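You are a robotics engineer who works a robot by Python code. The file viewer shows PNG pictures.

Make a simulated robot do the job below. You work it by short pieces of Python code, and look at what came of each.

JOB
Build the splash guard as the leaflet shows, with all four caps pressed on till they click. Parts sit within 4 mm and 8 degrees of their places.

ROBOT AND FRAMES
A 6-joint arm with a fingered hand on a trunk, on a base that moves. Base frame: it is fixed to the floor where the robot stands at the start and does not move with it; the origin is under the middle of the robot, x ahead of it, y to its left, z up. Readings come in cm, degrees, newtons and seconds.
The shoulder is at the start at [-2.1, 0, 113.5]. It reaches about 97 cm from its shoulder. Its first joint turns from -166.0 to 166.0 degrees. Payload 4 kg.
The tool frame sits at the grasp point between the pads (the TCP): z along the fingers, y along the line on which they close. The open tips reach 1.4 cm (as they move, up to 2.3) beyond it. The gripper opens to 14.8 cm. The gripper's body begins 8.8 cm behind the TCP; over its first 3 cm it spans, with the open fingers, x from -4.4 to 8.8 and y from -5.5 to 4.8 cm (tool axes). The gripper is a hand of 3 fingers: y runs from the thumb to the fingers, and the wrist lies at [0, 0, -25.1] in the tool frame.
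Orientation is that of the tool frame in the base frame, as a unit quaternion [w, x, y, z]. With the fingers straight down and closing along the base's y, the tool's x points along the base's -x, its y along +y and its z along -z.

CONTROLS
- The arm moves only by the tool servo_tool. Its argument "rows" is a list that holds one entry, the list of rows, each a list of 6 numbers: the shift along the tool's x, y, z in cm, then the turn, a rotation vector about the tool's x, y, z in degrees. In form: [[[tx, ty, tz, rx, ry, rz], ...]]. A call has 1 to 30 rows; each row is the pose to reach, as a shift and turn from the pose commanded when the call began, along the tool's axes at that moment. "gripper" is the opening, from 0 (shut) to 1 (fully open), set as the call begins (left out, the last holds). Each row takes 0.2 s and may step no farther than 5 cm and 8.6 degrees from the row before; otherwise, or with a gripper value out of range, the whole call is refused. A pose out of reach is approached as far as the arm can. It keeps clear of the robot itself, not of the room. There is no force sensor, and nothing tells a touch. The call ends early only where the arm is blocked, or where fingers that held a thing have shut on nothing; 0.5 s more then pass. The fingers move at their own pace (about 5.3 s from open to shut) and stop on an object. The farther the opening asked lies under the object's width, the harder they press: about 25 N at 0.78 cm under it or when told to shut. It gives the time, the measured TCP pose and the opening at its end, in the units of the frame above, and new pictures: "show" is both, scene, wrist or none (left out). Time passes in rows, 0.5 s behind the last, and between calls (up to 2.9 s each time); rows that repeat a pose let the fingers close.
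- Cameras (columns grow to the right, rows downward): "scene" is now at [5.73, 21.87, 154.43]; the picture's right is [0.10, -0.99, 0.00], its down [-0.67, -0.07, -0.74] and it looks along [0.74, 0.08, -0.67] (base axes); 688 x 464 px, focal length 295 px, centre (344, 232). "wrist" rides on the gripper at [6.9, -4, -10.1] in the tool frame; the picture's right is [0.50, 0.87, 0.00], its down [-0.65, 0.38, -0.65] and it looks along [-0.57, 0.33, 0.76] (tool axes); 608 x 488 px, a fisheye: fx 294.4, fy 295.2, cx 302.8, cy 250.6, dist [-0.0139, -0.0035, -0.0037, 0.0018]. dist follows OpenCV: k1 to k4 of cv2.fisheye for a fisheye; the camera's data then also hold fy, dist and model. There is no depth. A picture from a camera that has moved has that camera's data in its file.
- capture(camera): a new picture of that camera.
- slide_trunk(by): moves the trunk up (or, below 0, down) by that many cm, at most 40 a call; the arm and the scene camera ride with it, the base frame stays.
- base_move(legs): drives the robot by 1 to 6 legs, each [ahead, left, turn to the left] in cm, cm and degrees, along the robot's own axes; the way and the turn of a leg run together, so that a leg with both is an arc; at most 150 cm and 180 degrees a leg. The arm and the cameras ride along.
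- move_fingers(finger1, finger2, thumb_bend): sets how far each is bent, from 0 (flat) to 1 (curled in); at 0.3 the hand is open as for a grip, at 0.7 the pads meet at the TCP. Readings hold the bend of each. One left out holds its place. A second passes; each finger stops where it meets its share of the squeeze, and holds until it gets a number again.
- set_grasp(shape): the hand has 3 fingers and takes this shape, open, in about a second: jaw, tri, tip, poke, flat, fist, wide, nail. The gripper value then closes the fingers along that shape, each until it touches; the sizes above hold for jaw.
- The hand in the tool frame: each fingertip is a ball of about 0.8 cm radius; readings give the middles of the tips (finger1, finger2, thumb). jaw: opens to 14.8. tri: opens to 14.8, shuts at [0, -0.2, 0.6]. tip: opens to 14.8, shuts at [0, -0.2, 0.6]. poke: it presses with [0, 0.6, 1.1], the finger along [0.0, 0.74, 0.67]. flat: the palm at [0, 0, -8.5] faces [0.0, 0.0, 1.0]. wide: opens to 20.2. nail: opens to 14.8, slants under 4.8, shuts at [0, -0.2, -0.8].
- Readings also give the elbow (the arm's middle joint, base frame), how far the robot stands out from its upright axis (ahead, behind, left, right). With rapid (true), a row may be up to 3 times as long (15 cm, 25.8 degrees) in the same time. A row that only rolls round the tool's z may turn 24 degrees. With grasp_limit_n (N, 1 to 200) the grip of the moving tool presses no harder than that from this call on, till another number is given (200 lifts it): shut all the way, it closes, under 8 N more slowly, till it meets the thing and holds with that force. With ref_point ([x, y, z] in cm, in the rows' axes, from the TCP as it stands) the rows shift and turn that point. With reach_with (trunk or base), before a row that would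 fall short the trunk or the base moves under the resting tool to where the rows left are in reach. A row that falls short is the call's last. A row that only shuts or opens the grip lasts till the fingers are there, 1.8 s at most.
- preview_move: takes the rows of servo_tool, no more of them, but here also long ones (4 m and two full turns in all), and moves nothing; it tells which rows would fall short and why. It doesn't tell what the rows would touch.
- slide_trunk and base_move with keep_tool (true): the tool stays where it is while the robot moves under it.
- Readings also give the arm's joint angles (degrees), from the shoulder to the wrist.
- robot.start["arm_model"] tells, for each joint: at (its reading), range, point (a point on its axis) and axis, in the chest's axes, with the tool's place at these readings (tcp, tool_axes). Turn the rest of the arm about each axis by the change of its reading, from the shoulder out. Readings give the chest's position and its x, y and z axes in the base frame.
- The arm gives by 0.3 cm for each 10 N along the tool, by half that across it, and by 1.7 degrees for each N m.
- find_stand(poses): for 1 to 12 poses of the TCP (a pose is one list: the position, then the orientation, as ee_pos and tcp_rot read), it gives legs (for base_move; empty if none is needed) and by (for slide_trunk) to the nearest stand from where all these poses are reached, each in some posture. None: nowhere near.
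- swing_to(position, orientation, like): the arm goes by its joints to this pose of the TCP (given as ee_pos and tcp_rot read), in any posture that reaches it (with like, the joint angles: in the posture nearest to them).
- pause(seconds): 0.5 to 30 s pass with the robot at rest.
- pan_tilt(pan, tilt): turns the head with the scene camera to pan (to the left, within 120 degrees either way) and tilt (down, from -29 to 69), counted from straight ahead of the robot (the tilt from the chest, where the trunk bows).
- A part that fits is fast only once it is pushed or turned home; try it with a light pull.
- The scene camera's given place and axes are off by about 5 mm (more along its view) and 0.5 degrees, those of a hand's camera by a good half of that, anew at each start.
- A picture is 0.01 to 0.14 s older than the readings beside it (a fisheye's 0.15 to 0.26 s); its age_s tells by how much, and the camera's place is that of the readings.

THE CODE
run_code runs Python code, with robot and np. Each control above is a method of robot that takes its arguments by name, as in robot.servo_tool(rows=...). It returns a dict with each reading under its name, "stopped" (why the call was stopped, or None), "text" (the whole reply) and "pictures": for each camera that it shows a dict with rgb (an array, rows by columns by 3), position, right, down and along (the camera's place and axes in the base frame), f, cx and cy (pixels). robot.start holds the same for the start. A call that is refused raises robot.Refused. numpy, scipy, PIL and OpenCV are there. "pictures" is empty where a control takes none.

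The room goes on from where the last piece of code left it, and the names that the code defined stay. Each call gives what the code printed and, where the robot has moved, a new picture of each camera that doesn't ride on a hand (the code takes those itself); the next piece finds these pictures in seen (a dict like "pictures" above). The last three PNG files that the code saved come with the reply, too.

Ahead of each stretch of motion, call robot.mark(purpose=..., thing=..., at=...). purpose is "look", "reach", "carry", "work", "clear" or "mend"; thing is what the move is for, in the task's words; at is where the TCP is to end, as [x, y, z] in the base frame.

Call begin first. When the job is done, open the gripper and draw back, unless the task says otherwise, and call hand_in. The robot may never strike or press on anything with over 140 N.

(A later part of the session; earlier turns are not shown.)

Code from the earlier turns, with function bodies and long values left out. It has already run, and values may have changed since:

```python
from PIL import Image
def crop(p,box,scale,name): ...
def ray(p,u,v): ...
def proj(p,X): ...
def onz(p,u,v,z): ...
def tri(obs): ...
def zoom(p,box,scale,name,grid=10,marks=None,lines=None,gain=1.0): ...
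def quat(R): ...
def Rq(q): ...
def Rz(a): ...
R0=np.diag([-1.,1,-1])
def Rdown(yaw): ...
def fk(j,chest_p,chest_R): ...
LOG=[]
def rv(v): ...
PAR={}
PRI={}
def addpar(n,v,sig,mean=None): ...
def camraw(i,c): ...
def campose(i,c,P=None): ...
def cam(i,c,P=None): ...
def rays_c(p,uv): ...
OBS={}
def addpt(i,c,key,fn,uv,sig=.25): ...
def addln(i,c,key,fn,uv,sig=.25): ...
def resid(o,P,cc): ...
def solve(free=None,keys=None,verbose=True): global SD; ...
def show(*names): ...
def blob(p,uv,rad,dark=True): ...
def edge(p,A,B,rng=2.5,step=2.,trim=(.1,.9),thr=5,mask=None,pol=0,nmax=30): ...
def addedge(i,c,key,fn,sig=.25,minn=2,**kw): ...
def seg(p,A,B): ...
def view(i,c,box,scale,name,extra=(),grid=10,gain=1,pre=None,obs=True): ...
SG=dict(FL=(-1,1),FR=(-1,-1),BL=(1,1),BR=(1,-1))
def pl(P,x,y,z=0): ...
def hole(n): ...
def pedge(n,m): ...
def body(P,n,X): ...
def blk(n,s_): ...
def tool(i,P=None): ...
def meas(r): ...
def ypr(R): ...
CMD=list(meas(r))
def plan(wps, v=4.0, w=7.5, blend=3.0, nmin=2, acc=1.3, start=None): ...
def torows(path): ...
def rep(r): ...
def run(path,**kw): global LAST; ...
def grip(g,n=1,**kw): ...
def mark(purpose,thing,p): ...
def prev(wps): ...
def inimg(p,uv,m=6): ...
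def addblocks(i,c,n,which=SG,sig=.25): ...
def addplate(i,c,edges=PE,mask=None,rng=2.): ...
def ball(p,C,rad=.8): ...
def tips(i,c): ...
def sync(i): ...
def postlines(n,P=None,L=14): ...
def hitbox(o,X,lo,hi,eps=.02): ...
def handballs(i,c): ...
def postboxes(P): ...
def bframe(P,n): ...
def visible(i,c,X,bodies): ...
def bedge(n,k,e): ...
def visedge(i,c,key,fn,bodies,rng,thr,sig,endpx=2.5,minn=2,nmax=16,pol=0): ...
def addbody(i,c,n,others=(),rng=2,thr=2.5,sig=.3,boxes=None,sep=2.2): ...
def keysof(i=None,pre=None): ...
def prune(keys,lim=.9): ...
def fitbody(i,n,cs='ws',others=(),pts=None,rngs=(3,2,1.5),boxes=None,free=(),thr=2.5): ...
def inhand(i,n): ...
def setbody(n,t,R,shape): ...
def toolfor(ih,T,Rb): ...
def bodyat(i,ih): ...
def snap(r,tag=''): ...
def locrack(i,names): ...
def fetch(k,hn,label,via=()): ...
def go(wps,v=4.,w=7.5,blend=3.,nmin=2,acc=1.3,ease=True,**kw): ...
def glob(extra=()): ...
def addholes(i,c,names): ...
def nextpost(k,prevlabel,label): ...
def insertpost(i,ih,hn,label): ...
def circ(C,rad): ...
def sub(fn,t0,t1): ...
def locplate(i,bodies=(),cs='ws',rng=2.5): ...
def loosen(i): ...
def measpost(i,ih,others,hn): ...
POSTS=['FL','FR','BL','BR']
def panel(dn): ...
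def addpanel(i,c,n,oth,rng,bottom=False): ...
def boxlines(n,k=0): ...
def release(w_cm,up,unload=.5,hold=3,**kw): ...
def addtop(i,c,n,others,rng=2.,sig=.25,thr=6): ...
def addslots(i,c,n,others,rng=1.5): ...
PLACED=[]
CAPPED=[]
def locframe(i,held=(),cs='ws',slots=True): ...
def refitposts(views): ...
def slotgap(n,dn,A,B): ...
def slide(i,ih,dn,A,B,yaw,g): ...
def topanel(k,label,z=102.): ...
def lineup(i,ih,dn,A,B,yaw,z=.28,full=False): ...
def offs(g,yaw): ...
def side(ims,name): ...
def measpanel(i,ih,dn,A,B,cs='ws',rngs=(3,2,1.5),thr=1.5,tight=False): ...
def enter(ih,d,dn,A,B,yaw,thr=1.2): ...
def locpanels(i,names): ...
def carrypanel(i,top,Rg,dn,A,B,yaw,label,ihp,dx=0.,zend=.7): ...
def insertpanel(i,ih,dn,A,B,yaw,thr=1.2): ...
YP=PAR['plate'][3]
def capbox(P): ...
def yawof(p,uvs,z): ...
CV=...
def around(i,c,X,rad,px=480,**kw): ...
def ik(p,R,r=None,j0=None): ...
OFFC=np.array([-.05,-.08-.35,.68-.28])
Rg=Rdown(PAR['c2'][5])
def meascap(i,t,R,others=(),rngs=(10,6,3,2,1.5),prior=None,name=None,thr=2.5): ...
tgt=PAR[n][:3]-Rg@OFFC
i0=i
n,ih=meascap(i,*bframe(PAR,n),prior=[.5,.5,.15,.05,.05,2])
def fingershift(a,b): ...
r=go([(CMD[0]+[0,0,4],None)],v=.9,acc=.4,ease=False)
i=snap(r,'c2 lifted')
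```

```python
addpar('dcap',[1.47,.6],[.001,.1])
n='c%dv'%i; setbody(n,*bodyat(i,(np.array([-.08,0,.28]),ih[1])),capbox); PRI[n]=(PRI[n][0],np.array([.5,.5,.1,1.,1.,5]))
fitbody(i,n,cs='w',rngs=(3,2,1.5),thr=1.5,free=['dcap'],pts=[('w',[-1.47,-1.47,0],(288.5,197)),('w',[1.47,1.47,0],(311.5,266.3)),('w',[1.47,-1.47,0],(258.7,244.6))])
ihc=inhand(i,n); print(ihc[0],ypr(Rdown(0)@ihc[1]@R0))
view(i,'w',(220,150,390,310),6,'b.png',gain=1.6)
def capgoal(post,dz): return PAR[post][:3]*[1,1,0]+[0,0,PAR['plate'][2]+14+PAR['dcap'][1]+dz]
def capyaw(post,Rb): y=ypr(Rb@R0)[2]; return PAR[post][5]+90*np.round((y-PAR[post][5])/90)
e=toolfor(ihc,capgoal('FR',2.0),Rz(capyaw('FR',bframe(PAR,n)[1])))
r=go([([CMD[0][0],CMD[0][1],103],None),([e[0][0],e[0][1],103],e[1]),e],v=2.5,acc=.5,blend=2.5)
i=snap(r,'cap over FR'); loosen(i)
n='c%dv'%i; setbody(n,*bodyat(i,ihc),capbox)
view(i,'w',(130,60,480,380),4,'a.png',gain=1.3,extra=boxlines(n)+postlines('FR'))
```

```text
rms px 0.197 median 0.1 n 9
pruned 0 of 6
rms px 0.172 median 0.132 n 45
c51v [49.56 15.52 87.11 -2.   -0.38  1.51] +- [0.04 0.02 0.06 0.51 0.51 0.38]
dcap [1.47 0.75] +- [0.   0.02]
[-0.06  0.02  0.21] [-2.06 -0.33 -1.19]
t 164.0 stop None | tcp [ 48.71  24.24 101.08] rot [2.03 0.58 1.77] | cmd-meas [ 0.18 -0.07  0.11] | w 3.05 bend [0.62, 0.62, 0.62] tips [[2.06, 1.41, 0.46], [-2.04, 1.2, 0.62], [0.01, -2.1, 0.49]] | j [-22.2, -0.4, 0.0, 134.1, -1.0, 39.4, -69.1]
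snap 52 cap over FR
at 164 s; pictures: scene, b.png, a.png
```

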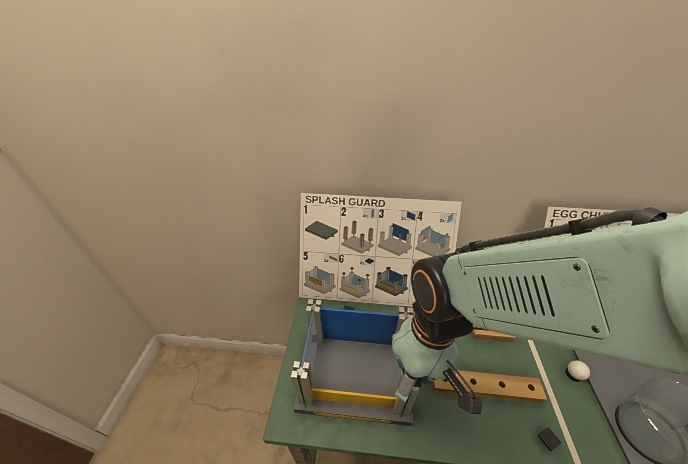

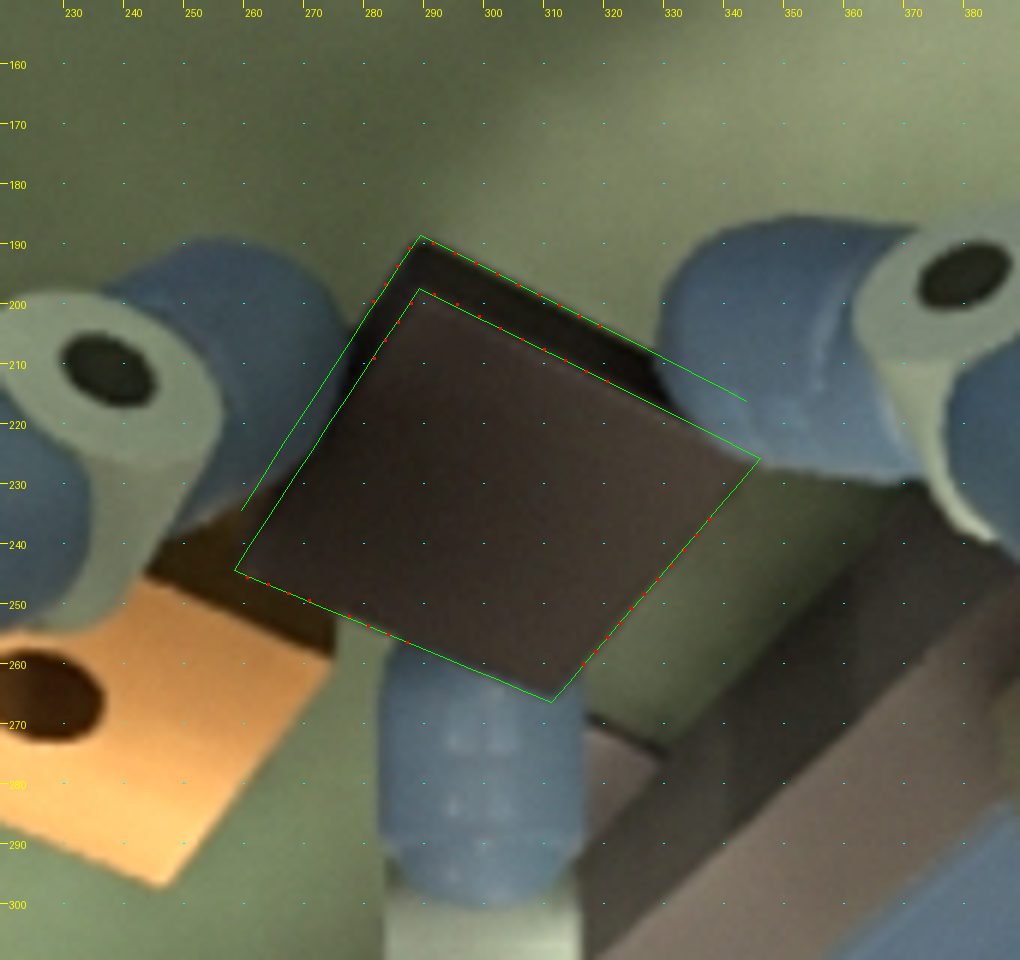

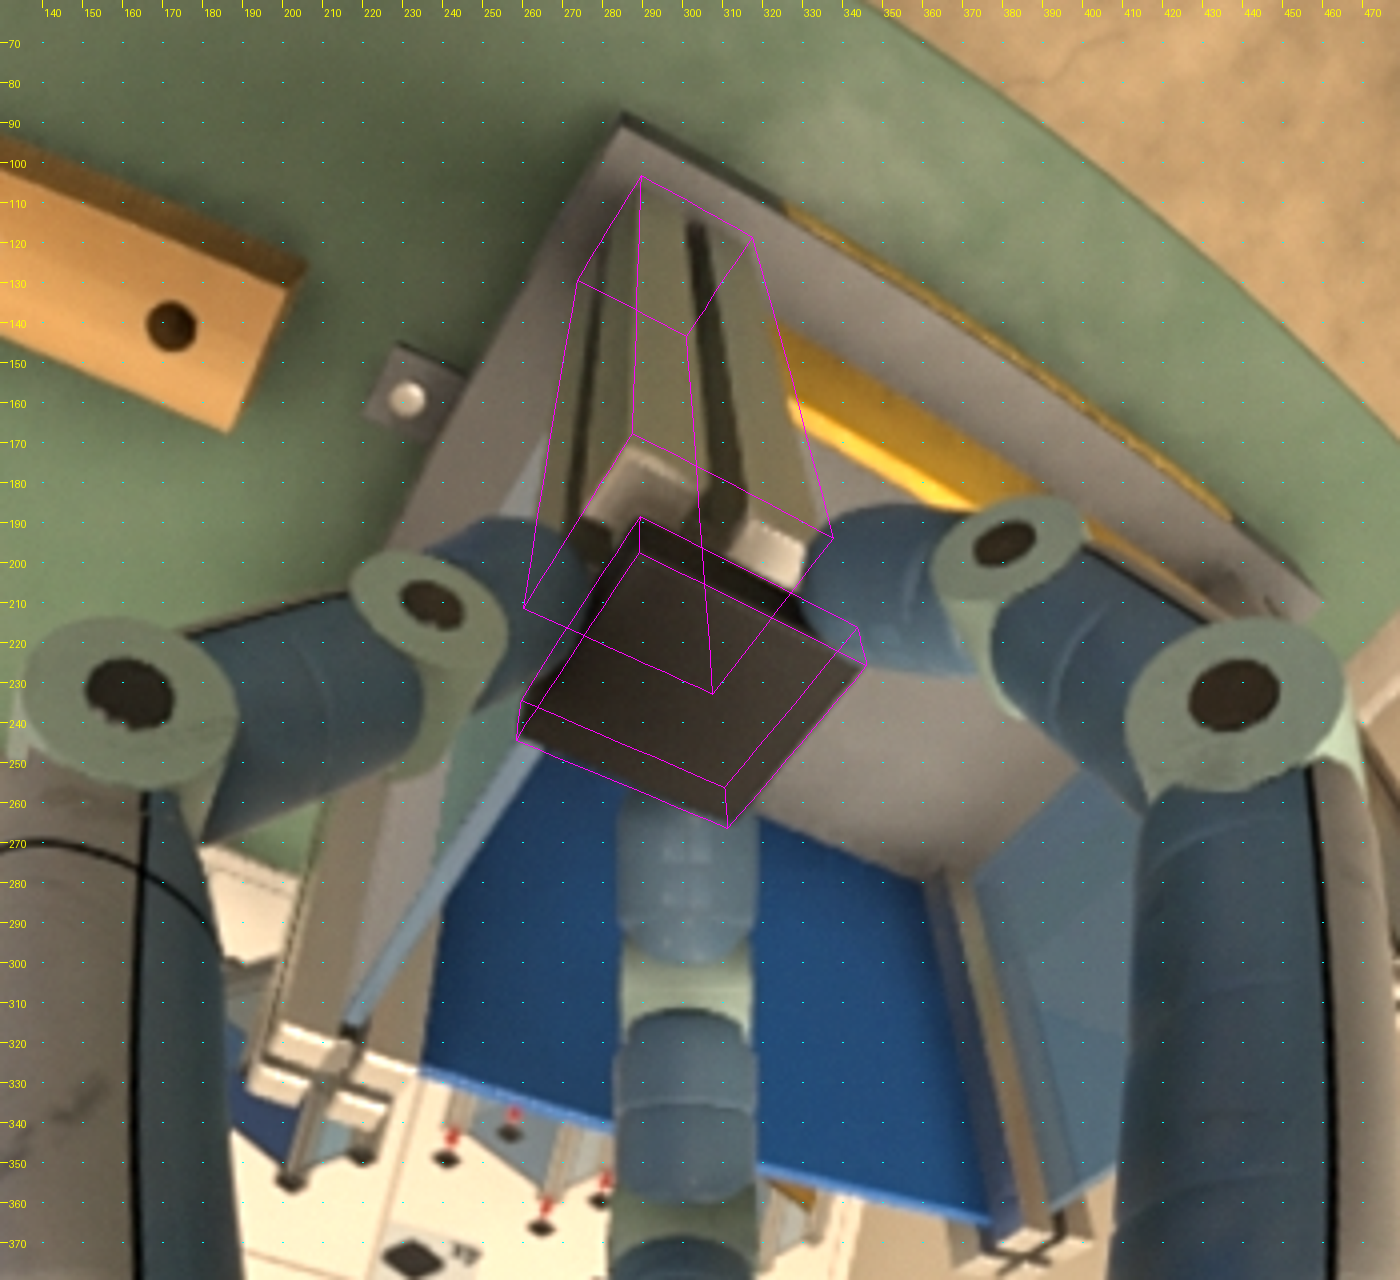

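```python
addpar('fcap',[1.46,1.5,.6],[.02,.02,.05])
PAR['dcap']=np.array([1.46,.6])
def capedge(n,k,bot):
    def f(P):
        ht,hb,t=P['fcap']; C=np.array([[1,1],[-1,1],[-1,-1],[1,-1]])*(hb if bot else ht)
        return body(P,n,[[*C[k],-t*bot],[*C[(k+1)%4],-t*bot]])
    return f
_hb0=handballs
def handballs(i,c):
    B=_hb0(i,c)
    return [(C,r_-.2) for C,r_ in B] if c=='w' and i>47 else B
def addcap(i,c,n,others=(),rng=2,thr=1.5):
    t,R=bframe(PAR,n); o=(campose(i,c)[0]-t)@R; N=np.array([[0,1],[-1,0],[0,-1],[1,0]])
    for k in range(4):
        front=o[:2]@N[k]>1.5
        for bot in(0,1):
            OBS.pop((i,c,'%s_e%d%d'%(n,k,bot)),None)
            if bot and not front: continue
            visedge(i,c,'%s_e%d%d'%(n,k,bot),capedge(n,k,bot),list(others),rng,thr,.25,endpx=3.5,minn=3,pol=(-1 if front and not bot else 1))
def fitcap(i,n,others=(),rngs=(4,2.5,1.5)):
    for g in rngs: addcap(i,'w',n,others,g); solve([n],keysof(i,n+'_e'),verbose=False)
    print('pruned',prune(keysof(i,n+'_e')),'edges',len(keysof(i,n+'_e'))); solve([n],keysof(i,n+'_e')); show(n)
for k in keysof(None,'c'): OBS.pop(k)
for k in(48,49): setbody('c%dv'%k,PAR['c%dv'%k][:3]+[-.15,-.09,.22],Rz(2.4),capbox); PRI['c%dv'%k]=(PRI['c%dv'%k][0],np.array([.5,.5,.5,.05,.05,2]))
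for g in(3,2,1.5):
    for k in(48,49): addcap(k,'w','c%dv'%k,rng=g)
    for m in CV:
        for i_,c in CV[m]:
            if c=='w': addcap(i_,c,m,rng=min(g,1.5))
    ks=[k for k in OBS if '_e' in k[2] and k[2][0]=='c']; solve(['fcap','c48v','c49v','c1','c2','c3'],ks)
show('fcap','c48v','c49v','c1','c2','c3'); print(inhand(48,'c48v')[0],inhand(49,'c49v')[0])
def meascap(i,t,R,others=(),rngs=(4,2.5,1.5),prior=[.5,.5,.1,1,1,5]):
    n='c%dv'%i; setbody(n,t,R,capbox); PRI[n]=(PRI[n][0],np.array(prior,float))
    fitcap(i,n,others,rngs); ih=inhand(i,n); print('cap in hand',ih[0],ypr(Rdown(0)@ih[1]@R0)); return n,ih
ih0=(np.array([-.06,0,.25]),inhand(49,'c49v')[1])
meascap(51,*bodyat(51,ih0))
def locpost(i,post,held=()):
    for k in keysof(i): OBS.pop(k)
    loosen(i); oth=POSTS+PLACED+['cap'+m for m in CAPPED]+list(held); fr=['vw%d'%i]
    for g in(5,3): locplate(i,oth,cs='w',rng=g); solve(fr,keysof(i),verbose=False)
    for g in(5,3,2,1.5):
        locplate(i,oth,cs='w',rng=2)
        for m in POSTS:
            if m not in CAPPED: addtop(i,'w',m,oth,rng=g if m==post else min(g,2),sig=.3 if m==post else .6,thr=4)
            if g<4: addslots(i,'w',m,oth,min(g,1.5))
        solve(fr,keysof(i),verbose=False)
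    print('pruned',prune(keysof(i),1.),'of',len(keysof(i))); solve(fr,keysof(i)); show(*fr)
def capoff(n,post):
    d=Rz(-YP)@(body(PAR,n,[0,0,-PAR['fcap'][2]])-PAR[post][:3]*[1,1,0]-[0,0,PAR['plate'][2]+14]); y=(PAR[n][5]-PAR[post][5]+45)%90-45
    print('cap underside - post top',d,'tilt',PAR[n][3:5],'yaw',round(y,2)); return d,y
n='c%dv'%i; locpost(i,'FR',[n]); n,ihc=meascap(i,*bodyat(i,ih0)); capoff(n,'FR')
view(i,'w',(230,85,380,285),7,'a.png',gain=1.3)
```

```text
rms px 0.359 median 0.189 n 823
rms px 0.365 median 0.193 n 839
rms px 0.334 median 0.19 n 837
fcap [1.47 1.53 0.6 ] +- [0.   0.   0.01]
c48v [49.43 15.04 83.25 -0.   -0.02  2.61] +- [0.02 0.01 0.03 0.05 0.05 0.22]
c49v [49.45 15.19 83.21 -0.   -0.02  2.47] +- [0.02 0.01 0.02 0.05 0.05 0.18]
c1 [71.84 37.54 83.37  0.   -0.03 -9.3 ] +- [0.01 0.01 0.02 0.1  0.1  0.24]
c2 [49.22 15.   83.14 -0.09 -0.06  2.84] +- [0.   0.   0.01 0.1  0.1  0.2 ]
c3 [46.98 -5.47 83.2  -0.01 -0.04 32.33] +- [0.01 0.01 0.01 0.1  0.1  0.43]
[-0.2  -0.39  2.8 ] [-0.03 -0.46  0.25]
pruned 0 edges 6
rms px 0.285 median 0.119 n 57
c51v [49.58 15.54 87.07 -1.13 -0.51  1.66] +- [0.02 0.01 0.03 0.46 0.36 0.24]
cap in hand [-0.08  0.04  0.25] [-1.2  -0.5  -1.04]
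pruned 3 of 40
rms px 0.362 median 0.188 n 264
vw52 [-0.2  -0.05 -0.05  0.09 -0.08  0.03] +- [0.01 0.01 0.02 0.04 0.04 0.03]
pruned 0 edges 6
rms px 0.185 median 0.081 n 63
c52v [ 48.76  24.29 100.85   1.36  -0.18   1.57] +- [0.02 0.01 0.03 0.43 0.36 0.24]
cap in hand [-0.07  0.04  0.28] [-0.72 -0.51 -0.18]
cap underside - post top [-0.19  0.11  2.01] tilt [ 1.36 -0.18] yaw 0.92
at 164 s; pictures: a.png
```

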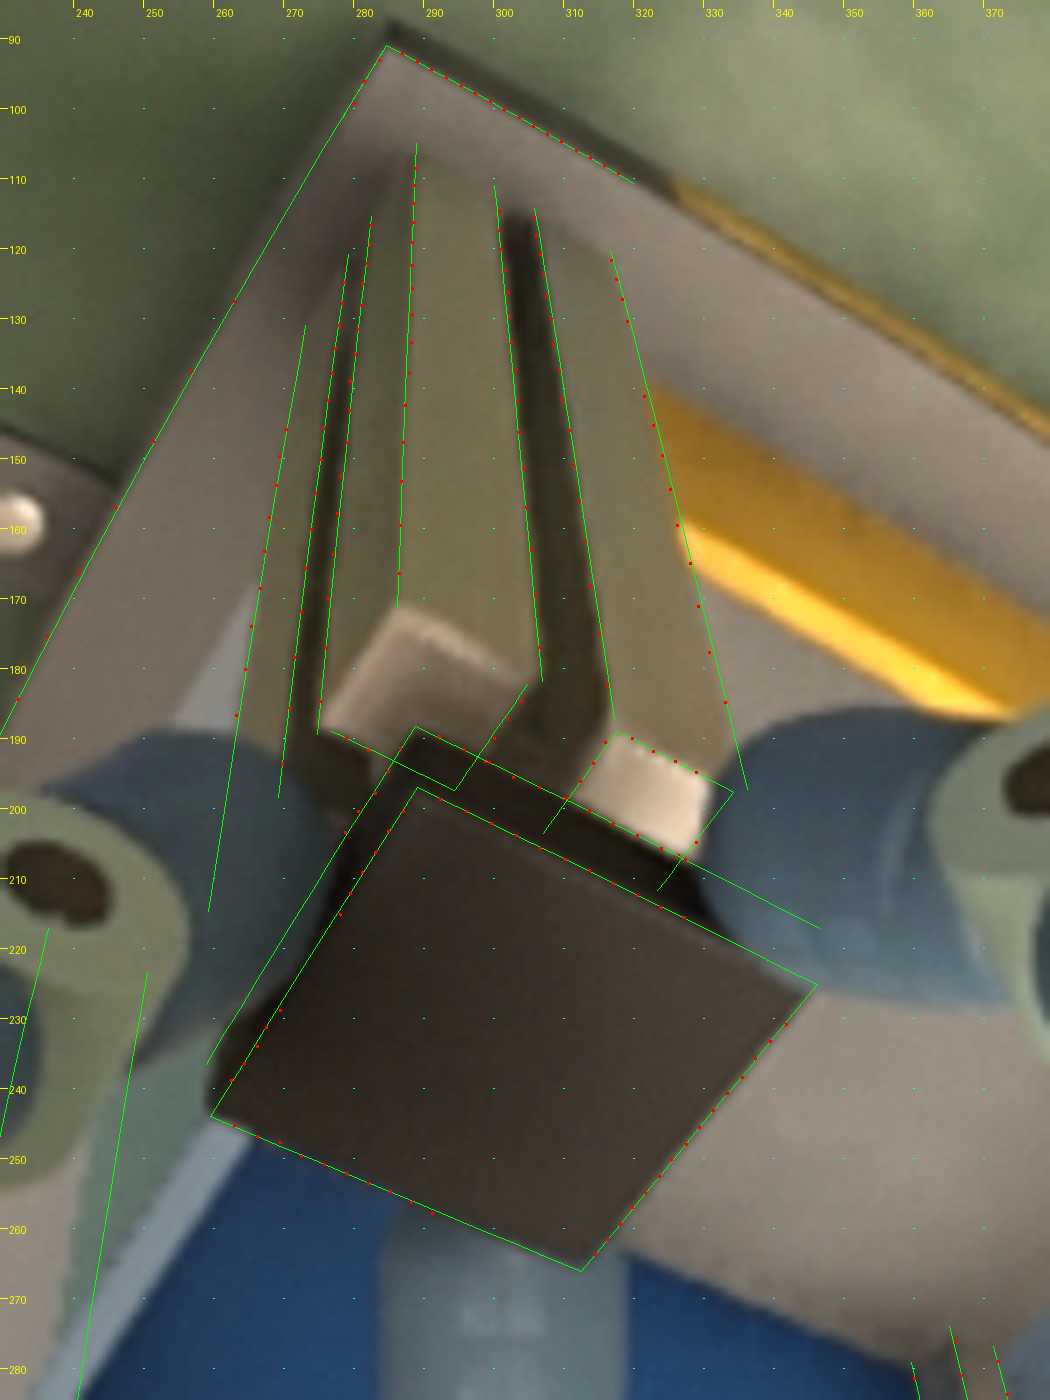

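```python
def capgoal(post,dz): return PAR[post][:3]*[1,1,0]+[0,0,PAR['plate'][2]+14+PAR['fcap'][2]+dz]
def lookcap(r,ihc,post,tag,prior=[.2,.2,.1,1,1,3]):
    i=snap(r,tag); loosen(i); n='c%dv'%i; setbody(n,*bodyat(i,ihc),capbox)
    locpost(i,post,[n]); n,ih2=meascap(i,*bodyat(i,ihc),prior=prior); d,y=capoff(n,post)
    print('tool',tool(i)[0],'cmd',CMD[0])
    view(i,'w',(230,130,380,290),8,'a.png',gain=1.3)
    return i,n,ih2,d,y
sync(i); e=toolfor(ihc,capgoal('FR',.85),Rz(capyaw('FR',bframe(PAR,n)[1])))
r=go([e],v=.4,acc=.25,w=1.)
i,n,ihc,d,y=lookcap(r,ihc,'FR','cap at FR')
```

```text
t 165.2 stop None | tcp [ 48.93  24.28 100.01] rot [0.5  0.29 0.83] | cmd-meas [-0.06 -0.13 -0.04] | w 3.12 bend [0.62, 0.62, 0.62] tips [[2.11, 1.16, 0.5], [-2.04, 1.2, 0.62], [0.01, -2.1, 0.49]] | j [-22.8, 1.4, 0.0, 134.3, -3.3, 38.0, -65.7]
snap 53 cap at FR
pruned 6 of 36
rms px 0.387 median 0.24 n 254
vw53 [-0.03  0.06  0.11 -0.03  0.18  0.12] +- [0.01 0.01 0.02 0.03 0.04 0.03]
pruned 0 edges 6
rms px 0.198 median 0.087 n 61
c53v [49.08 24.26 99.87 -0.78  0.53  0.44] +- [0.02 0.01 0.03 0.43 0.36 0.24]
cap in hand [-0.09  0.04  0.25] [-1.34 -0.06 -0.39]
cap underside - post top [0.13 0.05 1.03] tilt [-0.78  0.53] yaw -0.21
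tool [ 49.    24.21 100.13] cmd [48.88 24.15 99.97]
at 165 s; pictures: scene, a.png
```

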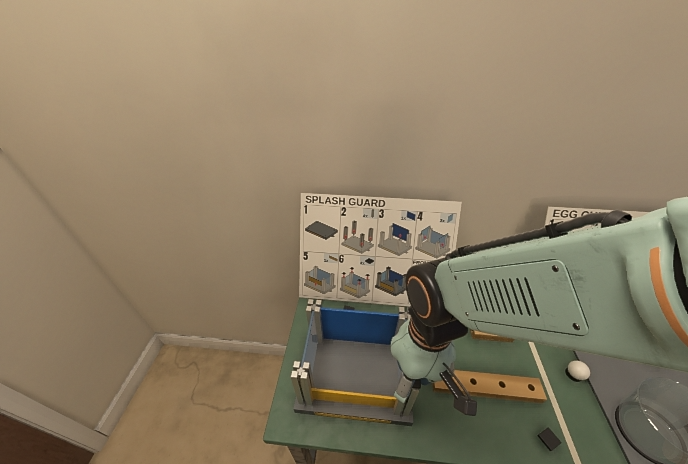

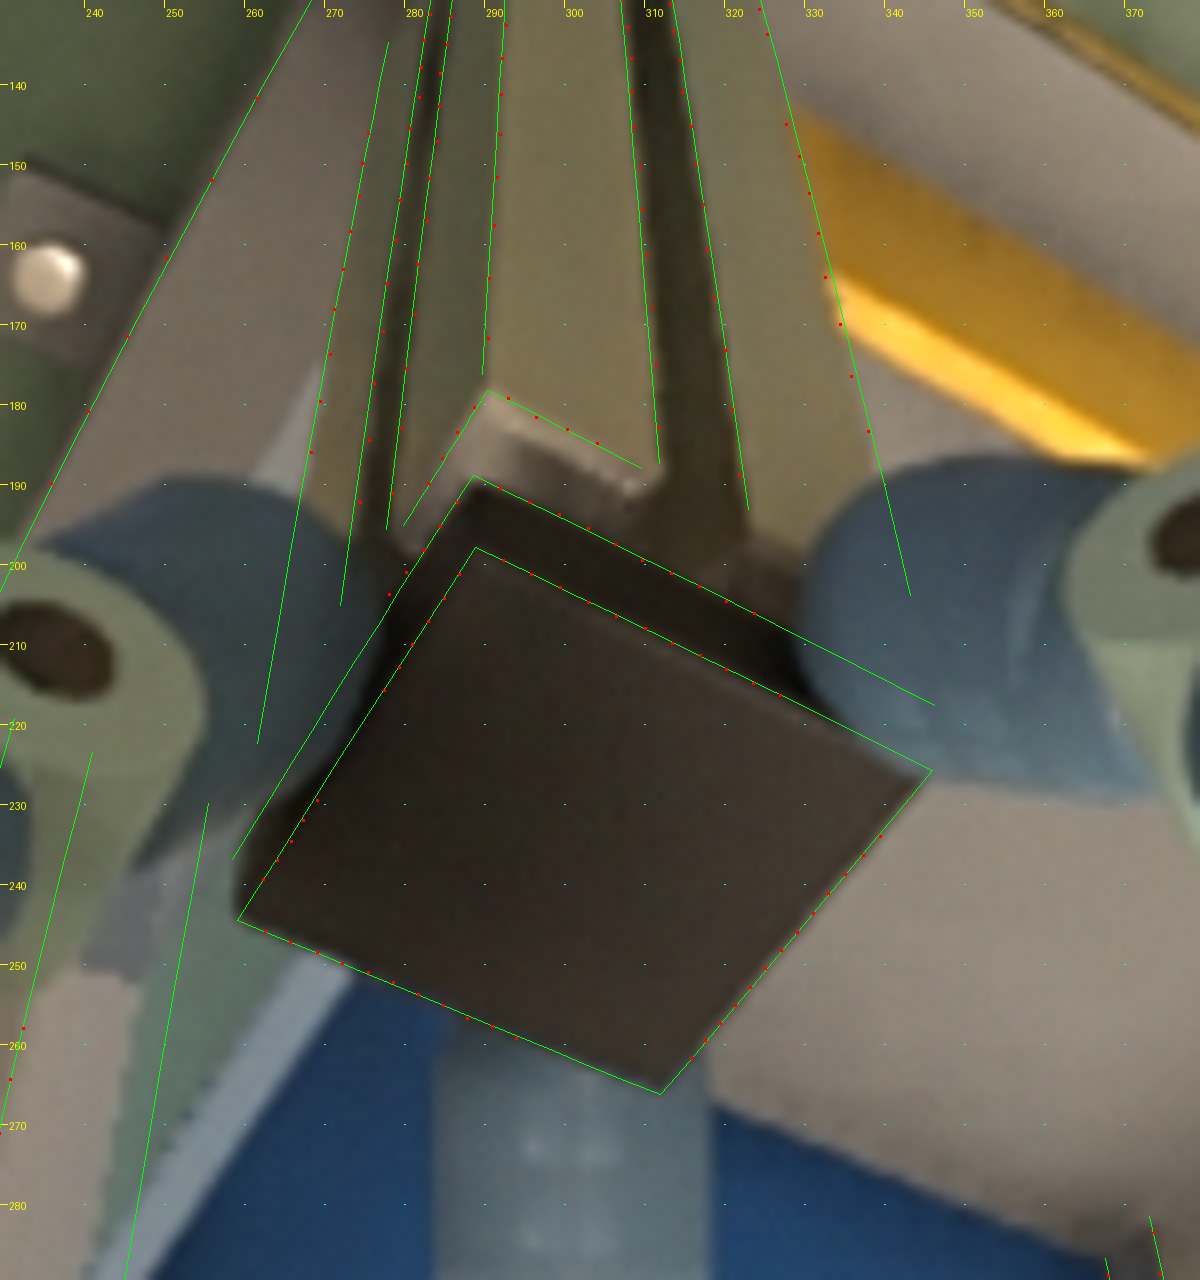

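```python
_addtop0=addtop
def addtop(i,c,n,others,rng=2.,sig=.25,thr=6):
    if c=='s': return _addtop0(i,c,n,others,rng,sig,thr)
    t,R=bframe(PAR,n); o=(campose(i,c)[0]-t)@R
    def sq(b,h,g,z):
        C=np.array([[g,g,z],[h,g,z],[h,h,z],[g,h,z]])*[SG[b][0],SG[b][1],1]
        return C[::-1] if SG[b][0]*SG[b][1]<0 else C
    for b in SG:
        for k in range(4):
            C=sq(b,1.42,.385,0); E=C[[k,(k+1)%4]]; N=E.mean(0)-C.mean(0); N/=np.linalg.norm(N); v=o-E.mean(0)
            th=np.degrees(np.arctan2(v@N,v[2]))
            if th>8: E=sq(b,1.5,.31,-.08)[[k,(k+1)%4]]
            visedge(i,c,'T%s%s%d'%(n,b,k),lambda P,E=E:body(P,n,E),list(others)+[n] if th<=8 else [m for m in others if m!=n],rng,thr,sig,endpx=3,pol=-1,nmax=5)
for m in POSTS: PAR[m][2]=PAR['plate'][2]+14
for k in(52,53):
    n='c%dv'%k; ihk=inhand(k,n); locpost(k,'FR',[n]); n,ihc=meascap(k,*bodyat(k,ihk)); d,y=capoff(n,'FR')
side([view(k,'w',(255,150,350,230),8,None,gain=1.3) for k in(52,53)],'a.png')
```

```text
pruned 1 of 38
rms px 0.308 median 0.16 n 260
vw52 [-0.19 -0.03 -0.09  0.04 -0.08  0.04] +- [0.01 0.01 0.02 0.04 0.04 0.03]
pruned 0 edges 6
rms px 0.184 median 0.08 n 63
c52v [ 48.77  24.3  100.8    1.27  -0.22   1.57] +- [0.02 0.01 0.03 0.43 0.36 0.24]
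cap in hand [-0.07  0.04  0.28] [-0.77 -0.55 -0.19]
cap underside - post top [-0.17  0.13  1.96] tilt [ 1.27 -0.22] yaw 0.92
pruned 1 of 40
rms px 0.314 median 0.16 n 267
vw53 [-0.14 -0.03 -0.07  0.19 -0.09  0.14] +- [0.01 0.01 0.01 0.03 0.04 0.02]
pruned 0 edges 6
rms px 0.195 median 0.081 n 62
c53v [49.02 24.2  99.76 -0.73  0.38  0.43] +- [0.02 0.01 0.03 0.43 0.35 0.24]
cap in hand [-0.08  0.04  0.24] [-1.51  0.06 -0.42]
cap underside - post top [0.07 0.   0.92] tilt [-0.73  0.38] yaw -0.22
at 165 s; pictures: a.png
```

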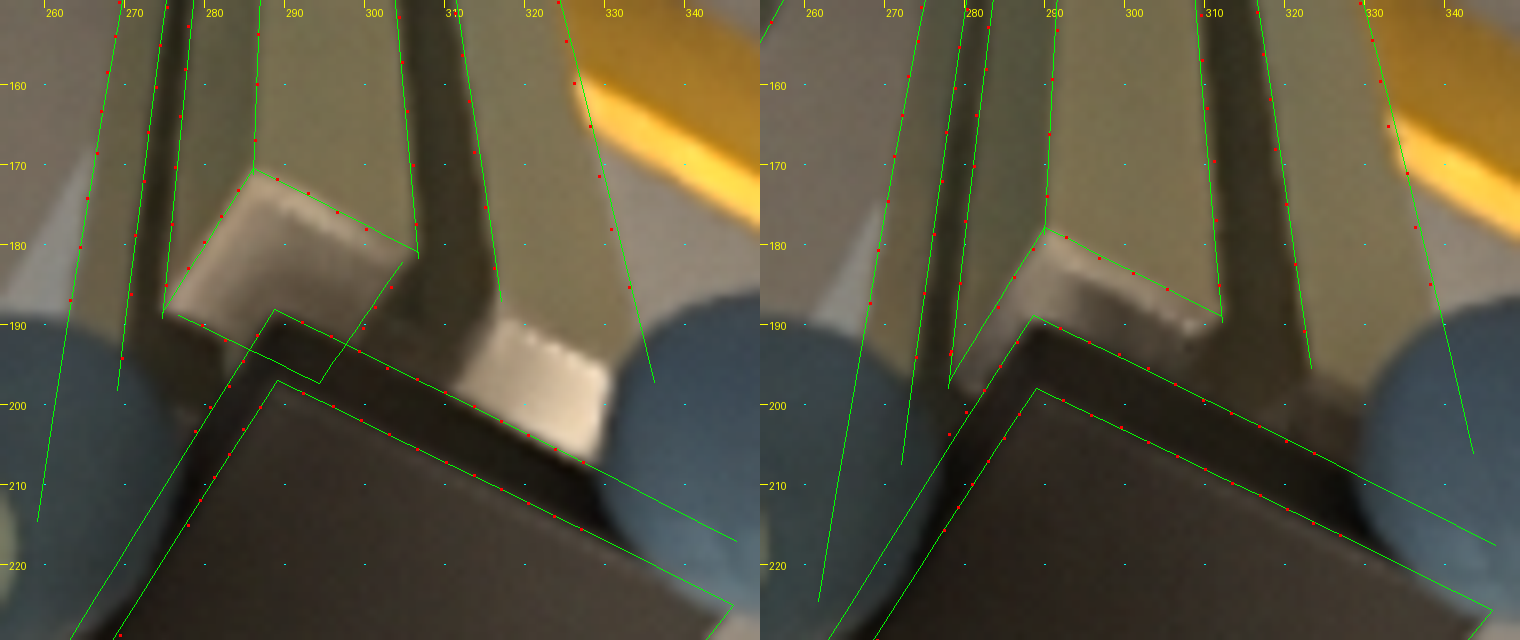

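```python
sync(i)
r=go([(CMD[0]+[-.07,0,-.2],None),(CMD[0]+[-.07,0,-.8],None)],v=.25,acc=.2,blend=.1)
i,n,ihc2,d,y=lookcap(r,ihc,'FR','cap entering FR')
```

```text
t 166.6 stop None | tcp [48.89 24.25 99.26] rot [0.61 0.27 0.83] | cmd-meas [-0.02 -0.09 -0.06] | w 3.17 bend [0.62, 0.62, 0.62] tips [[2.11, 1.16, 0.5], [-2.02, 1.14, 0.46], [0.01, -2.1, 0.49]] | j [-22.7, 2.3, 0.0, 134.8, -3.3, 36.5, -65.6]
snap 54 cap entering FR
pruned 2 of 36
rms px 0.28 median 0.187 n 251
vw54 [-0.1  -0.04 -0.08  0.01  0.04  0.01] +- [0.01 0.02 0.02 0.04 0.04 0.03]
pruned 0 edges 6
rms px 0.175 median 0.104 n 62
c54v [48.98 24.23 99.03 -1.1   0.18  0.46] +- [0.02 0.01 0.03 0.44 0.36 0.25]
cap in hand [-0.09  0.05  0.23] [-1.73 -0.23 -0.34]
cap underside - post top [0.03 0.03 0.19] tilt [-1.1   0.18] yaw -0.19
tool [48.89 24.18 99.26] cmd [48.87 24.16 99.2 ]
at 167 s; pictures: scene, a.png
```

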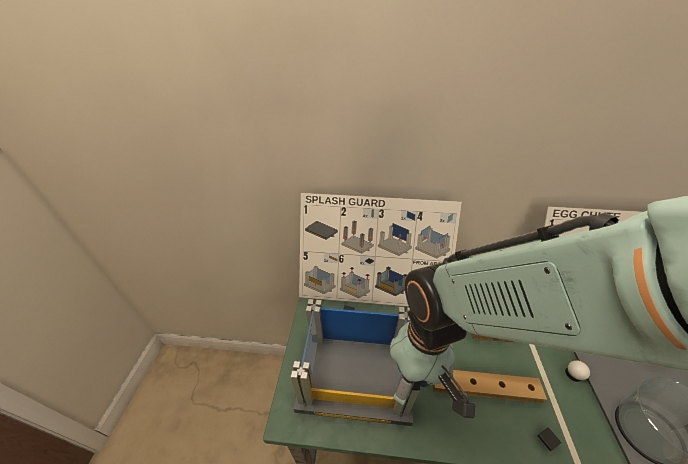

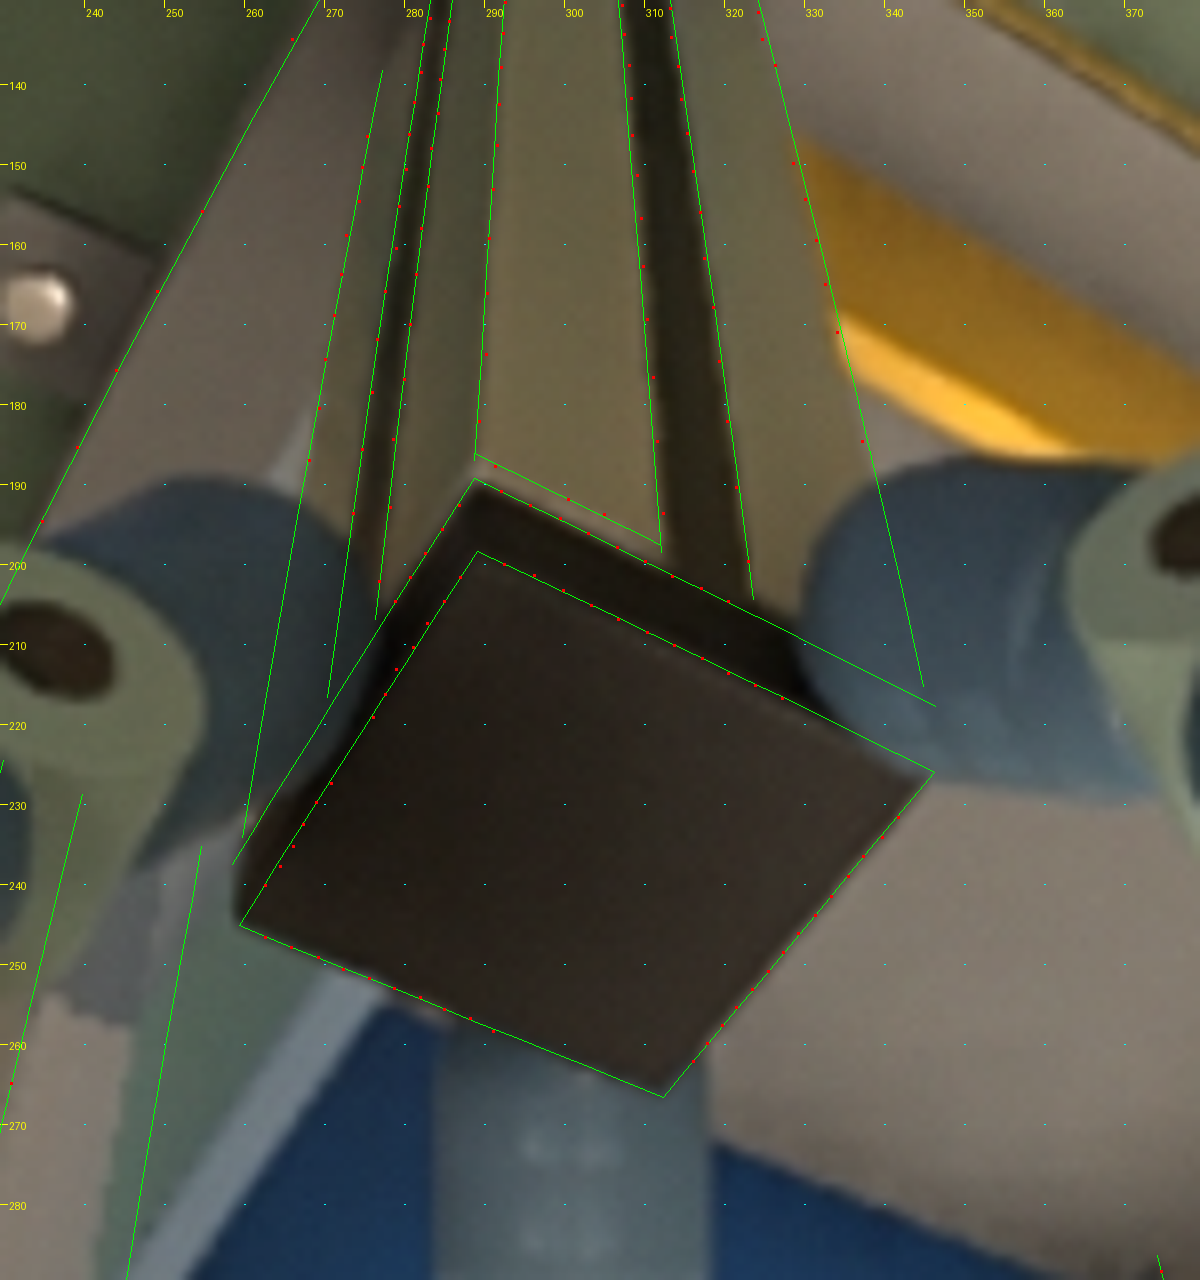

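```python
mark('work','press cap 1 on',CMD[0]-[0,0,.2])
r=go([(CMD[0]+[0,0,-.4],None)],v=.25,acc=.2)
i,n,ihc2,d,y=lookcap(r,ihc2,'FR','cap pushed FR')
```

```text
t 167.5 stop None | tcp [48.91 24.32 99.09] rot [0.84 0.24 0.71] | cmd-meas [-0.04 -0.16 -0.29] | w 3.26 bend [0.62, 0.62, 0.62] tips [[1.98, 1.17, 0.48], [-2.02, 1.14, 0.46], [0.01, -2.1, 0.49]] | j [-22.7, 2.6, 0.0, 134.9, -3.3, 36.0, -65.6]
snap 55 cap pushed FR
pruned 0 of 38
rms px 0.319 median 0.172 n 262
vw55 [-0.12 -0.05 -0.1  -0.05  0.03 -0.01] +- [0.01 0.02 0.01 0.04 0.04 0.03]
pruned 0 edges 6
rms px 0.218 median 0.116 n 61
c55v [49.02 24.26 98.94 -0.63 -0.19  0.28] +- [0.02 0.01 0.03 0.42 0.36 0.24]
cap in hand [-0.08  0.04  0.13] [-1.32 -0.55 -0.5 ]
cap underside - post top [0.08 0.05 0.1 ] tilt [-0.63 -0.19] yaw -0.37
tool [48.94 24.22 99.07] cmd [48.87 24.16 98.8 ]
at 168 s; pictures: scene, a.png
```

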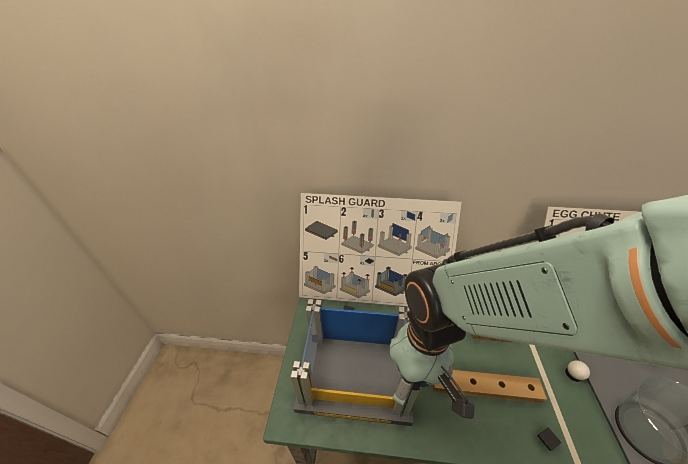

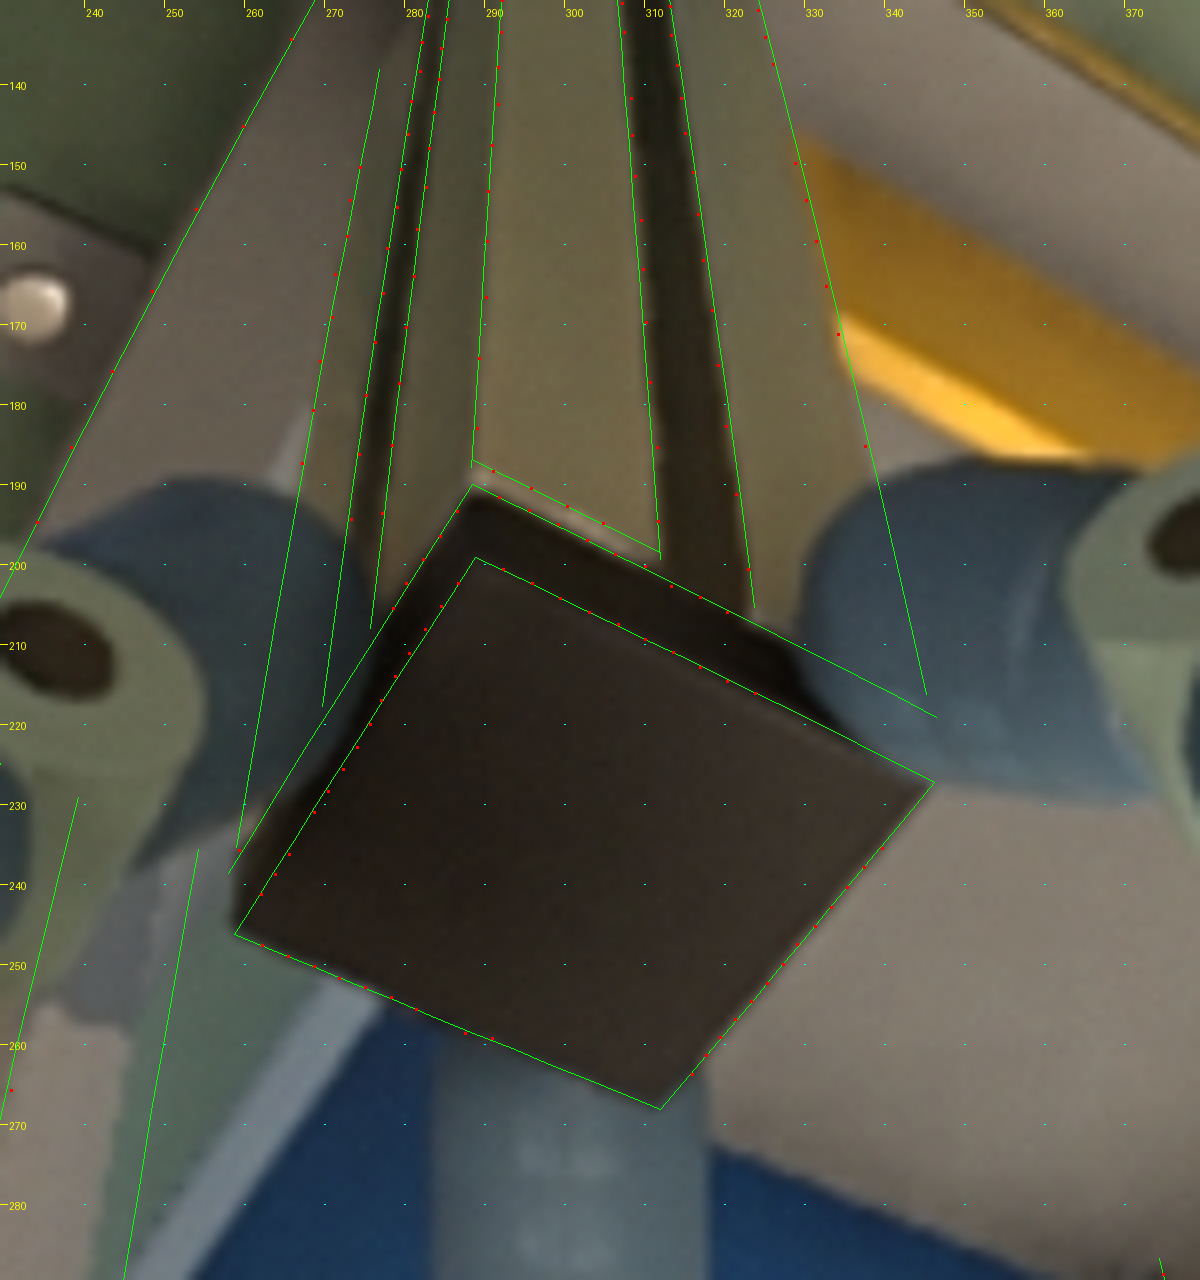

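```python
import inspect
print(CMD[0], ypr(CMD[1]))
print({k:np.round(v,2) for k,v in PAR.items() if k in ('FL','FR','BL','BR','fcap')})
```

```text
[48.87 24.16 98.8 ] [0.78 0.34 0.84]
{'BL': array([62.8 , 44.3 , 98.24,  0.03, -0.07,  0.23]), 'FL': array([48.84, 44.21, 98.24,  0.03,  0.09,  0.14]), 'BR': array([62.96, 24.25, 98.24, -0.04,  0.  ,  0.51]), 'FR': array([48.95, 24.19, 98.24, -0.09,  0.05,  0.65]), 'fcap': array([1.47, 1.53, 0.6 ])}
at 168 s; pictures: none, as the robot has not moved
```

```python
Image.fromarray(LOG[55]['w']['rgb']).resize((1216,976)).save('a.png')
view(55,'w',(230,130,380,290),6,'b.png',gain=1.3,obs=False)
Image.fromarray(LOG[55]['s']['rgb']).resize((1376,928)).save('c.png')
print(LOG[55]['r']['text'])
```

```text
time_s: 167.5
ee_pos: [41.07, 36.01, 99.09]
tcp_rot: [-0.003, -0.135, 0.991, 0.007]
grip_width: 3.26
shape: jaw
bend: [0.62, 0.62, 0.62]
fingertips: [[1.98, 1.17, 0.48], [-2.02, 1.14, 0.46], [0.01, -2.1, 0.49]]
joint angles: [-22.7, 2.6, 0.0, 134.9, -3.3, 36.0, -65.6]
elbow: [23.46, 20.48, 150.0]
joints allow a turn about the tool's z of: [240.0, -100.0]
trunk travel left (down, up): [-28.4, 3.3]
robot x, y, heading: [16.81, 16.69, 14.9]
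stands out: [34.5, 27.1, 33.0, 26.0]
chest position: [11.91, 15.29, 113.98]
chest axes: [[0.9602, 0.2513, -0.1219], [-0.2532, 0.9674, 0.0001], [0.1179, 0.0308, 0.9925]]
head pan, tilt: [5.8, 42.2]
at 168 s; pictures: a.png, b.png, c.png
```

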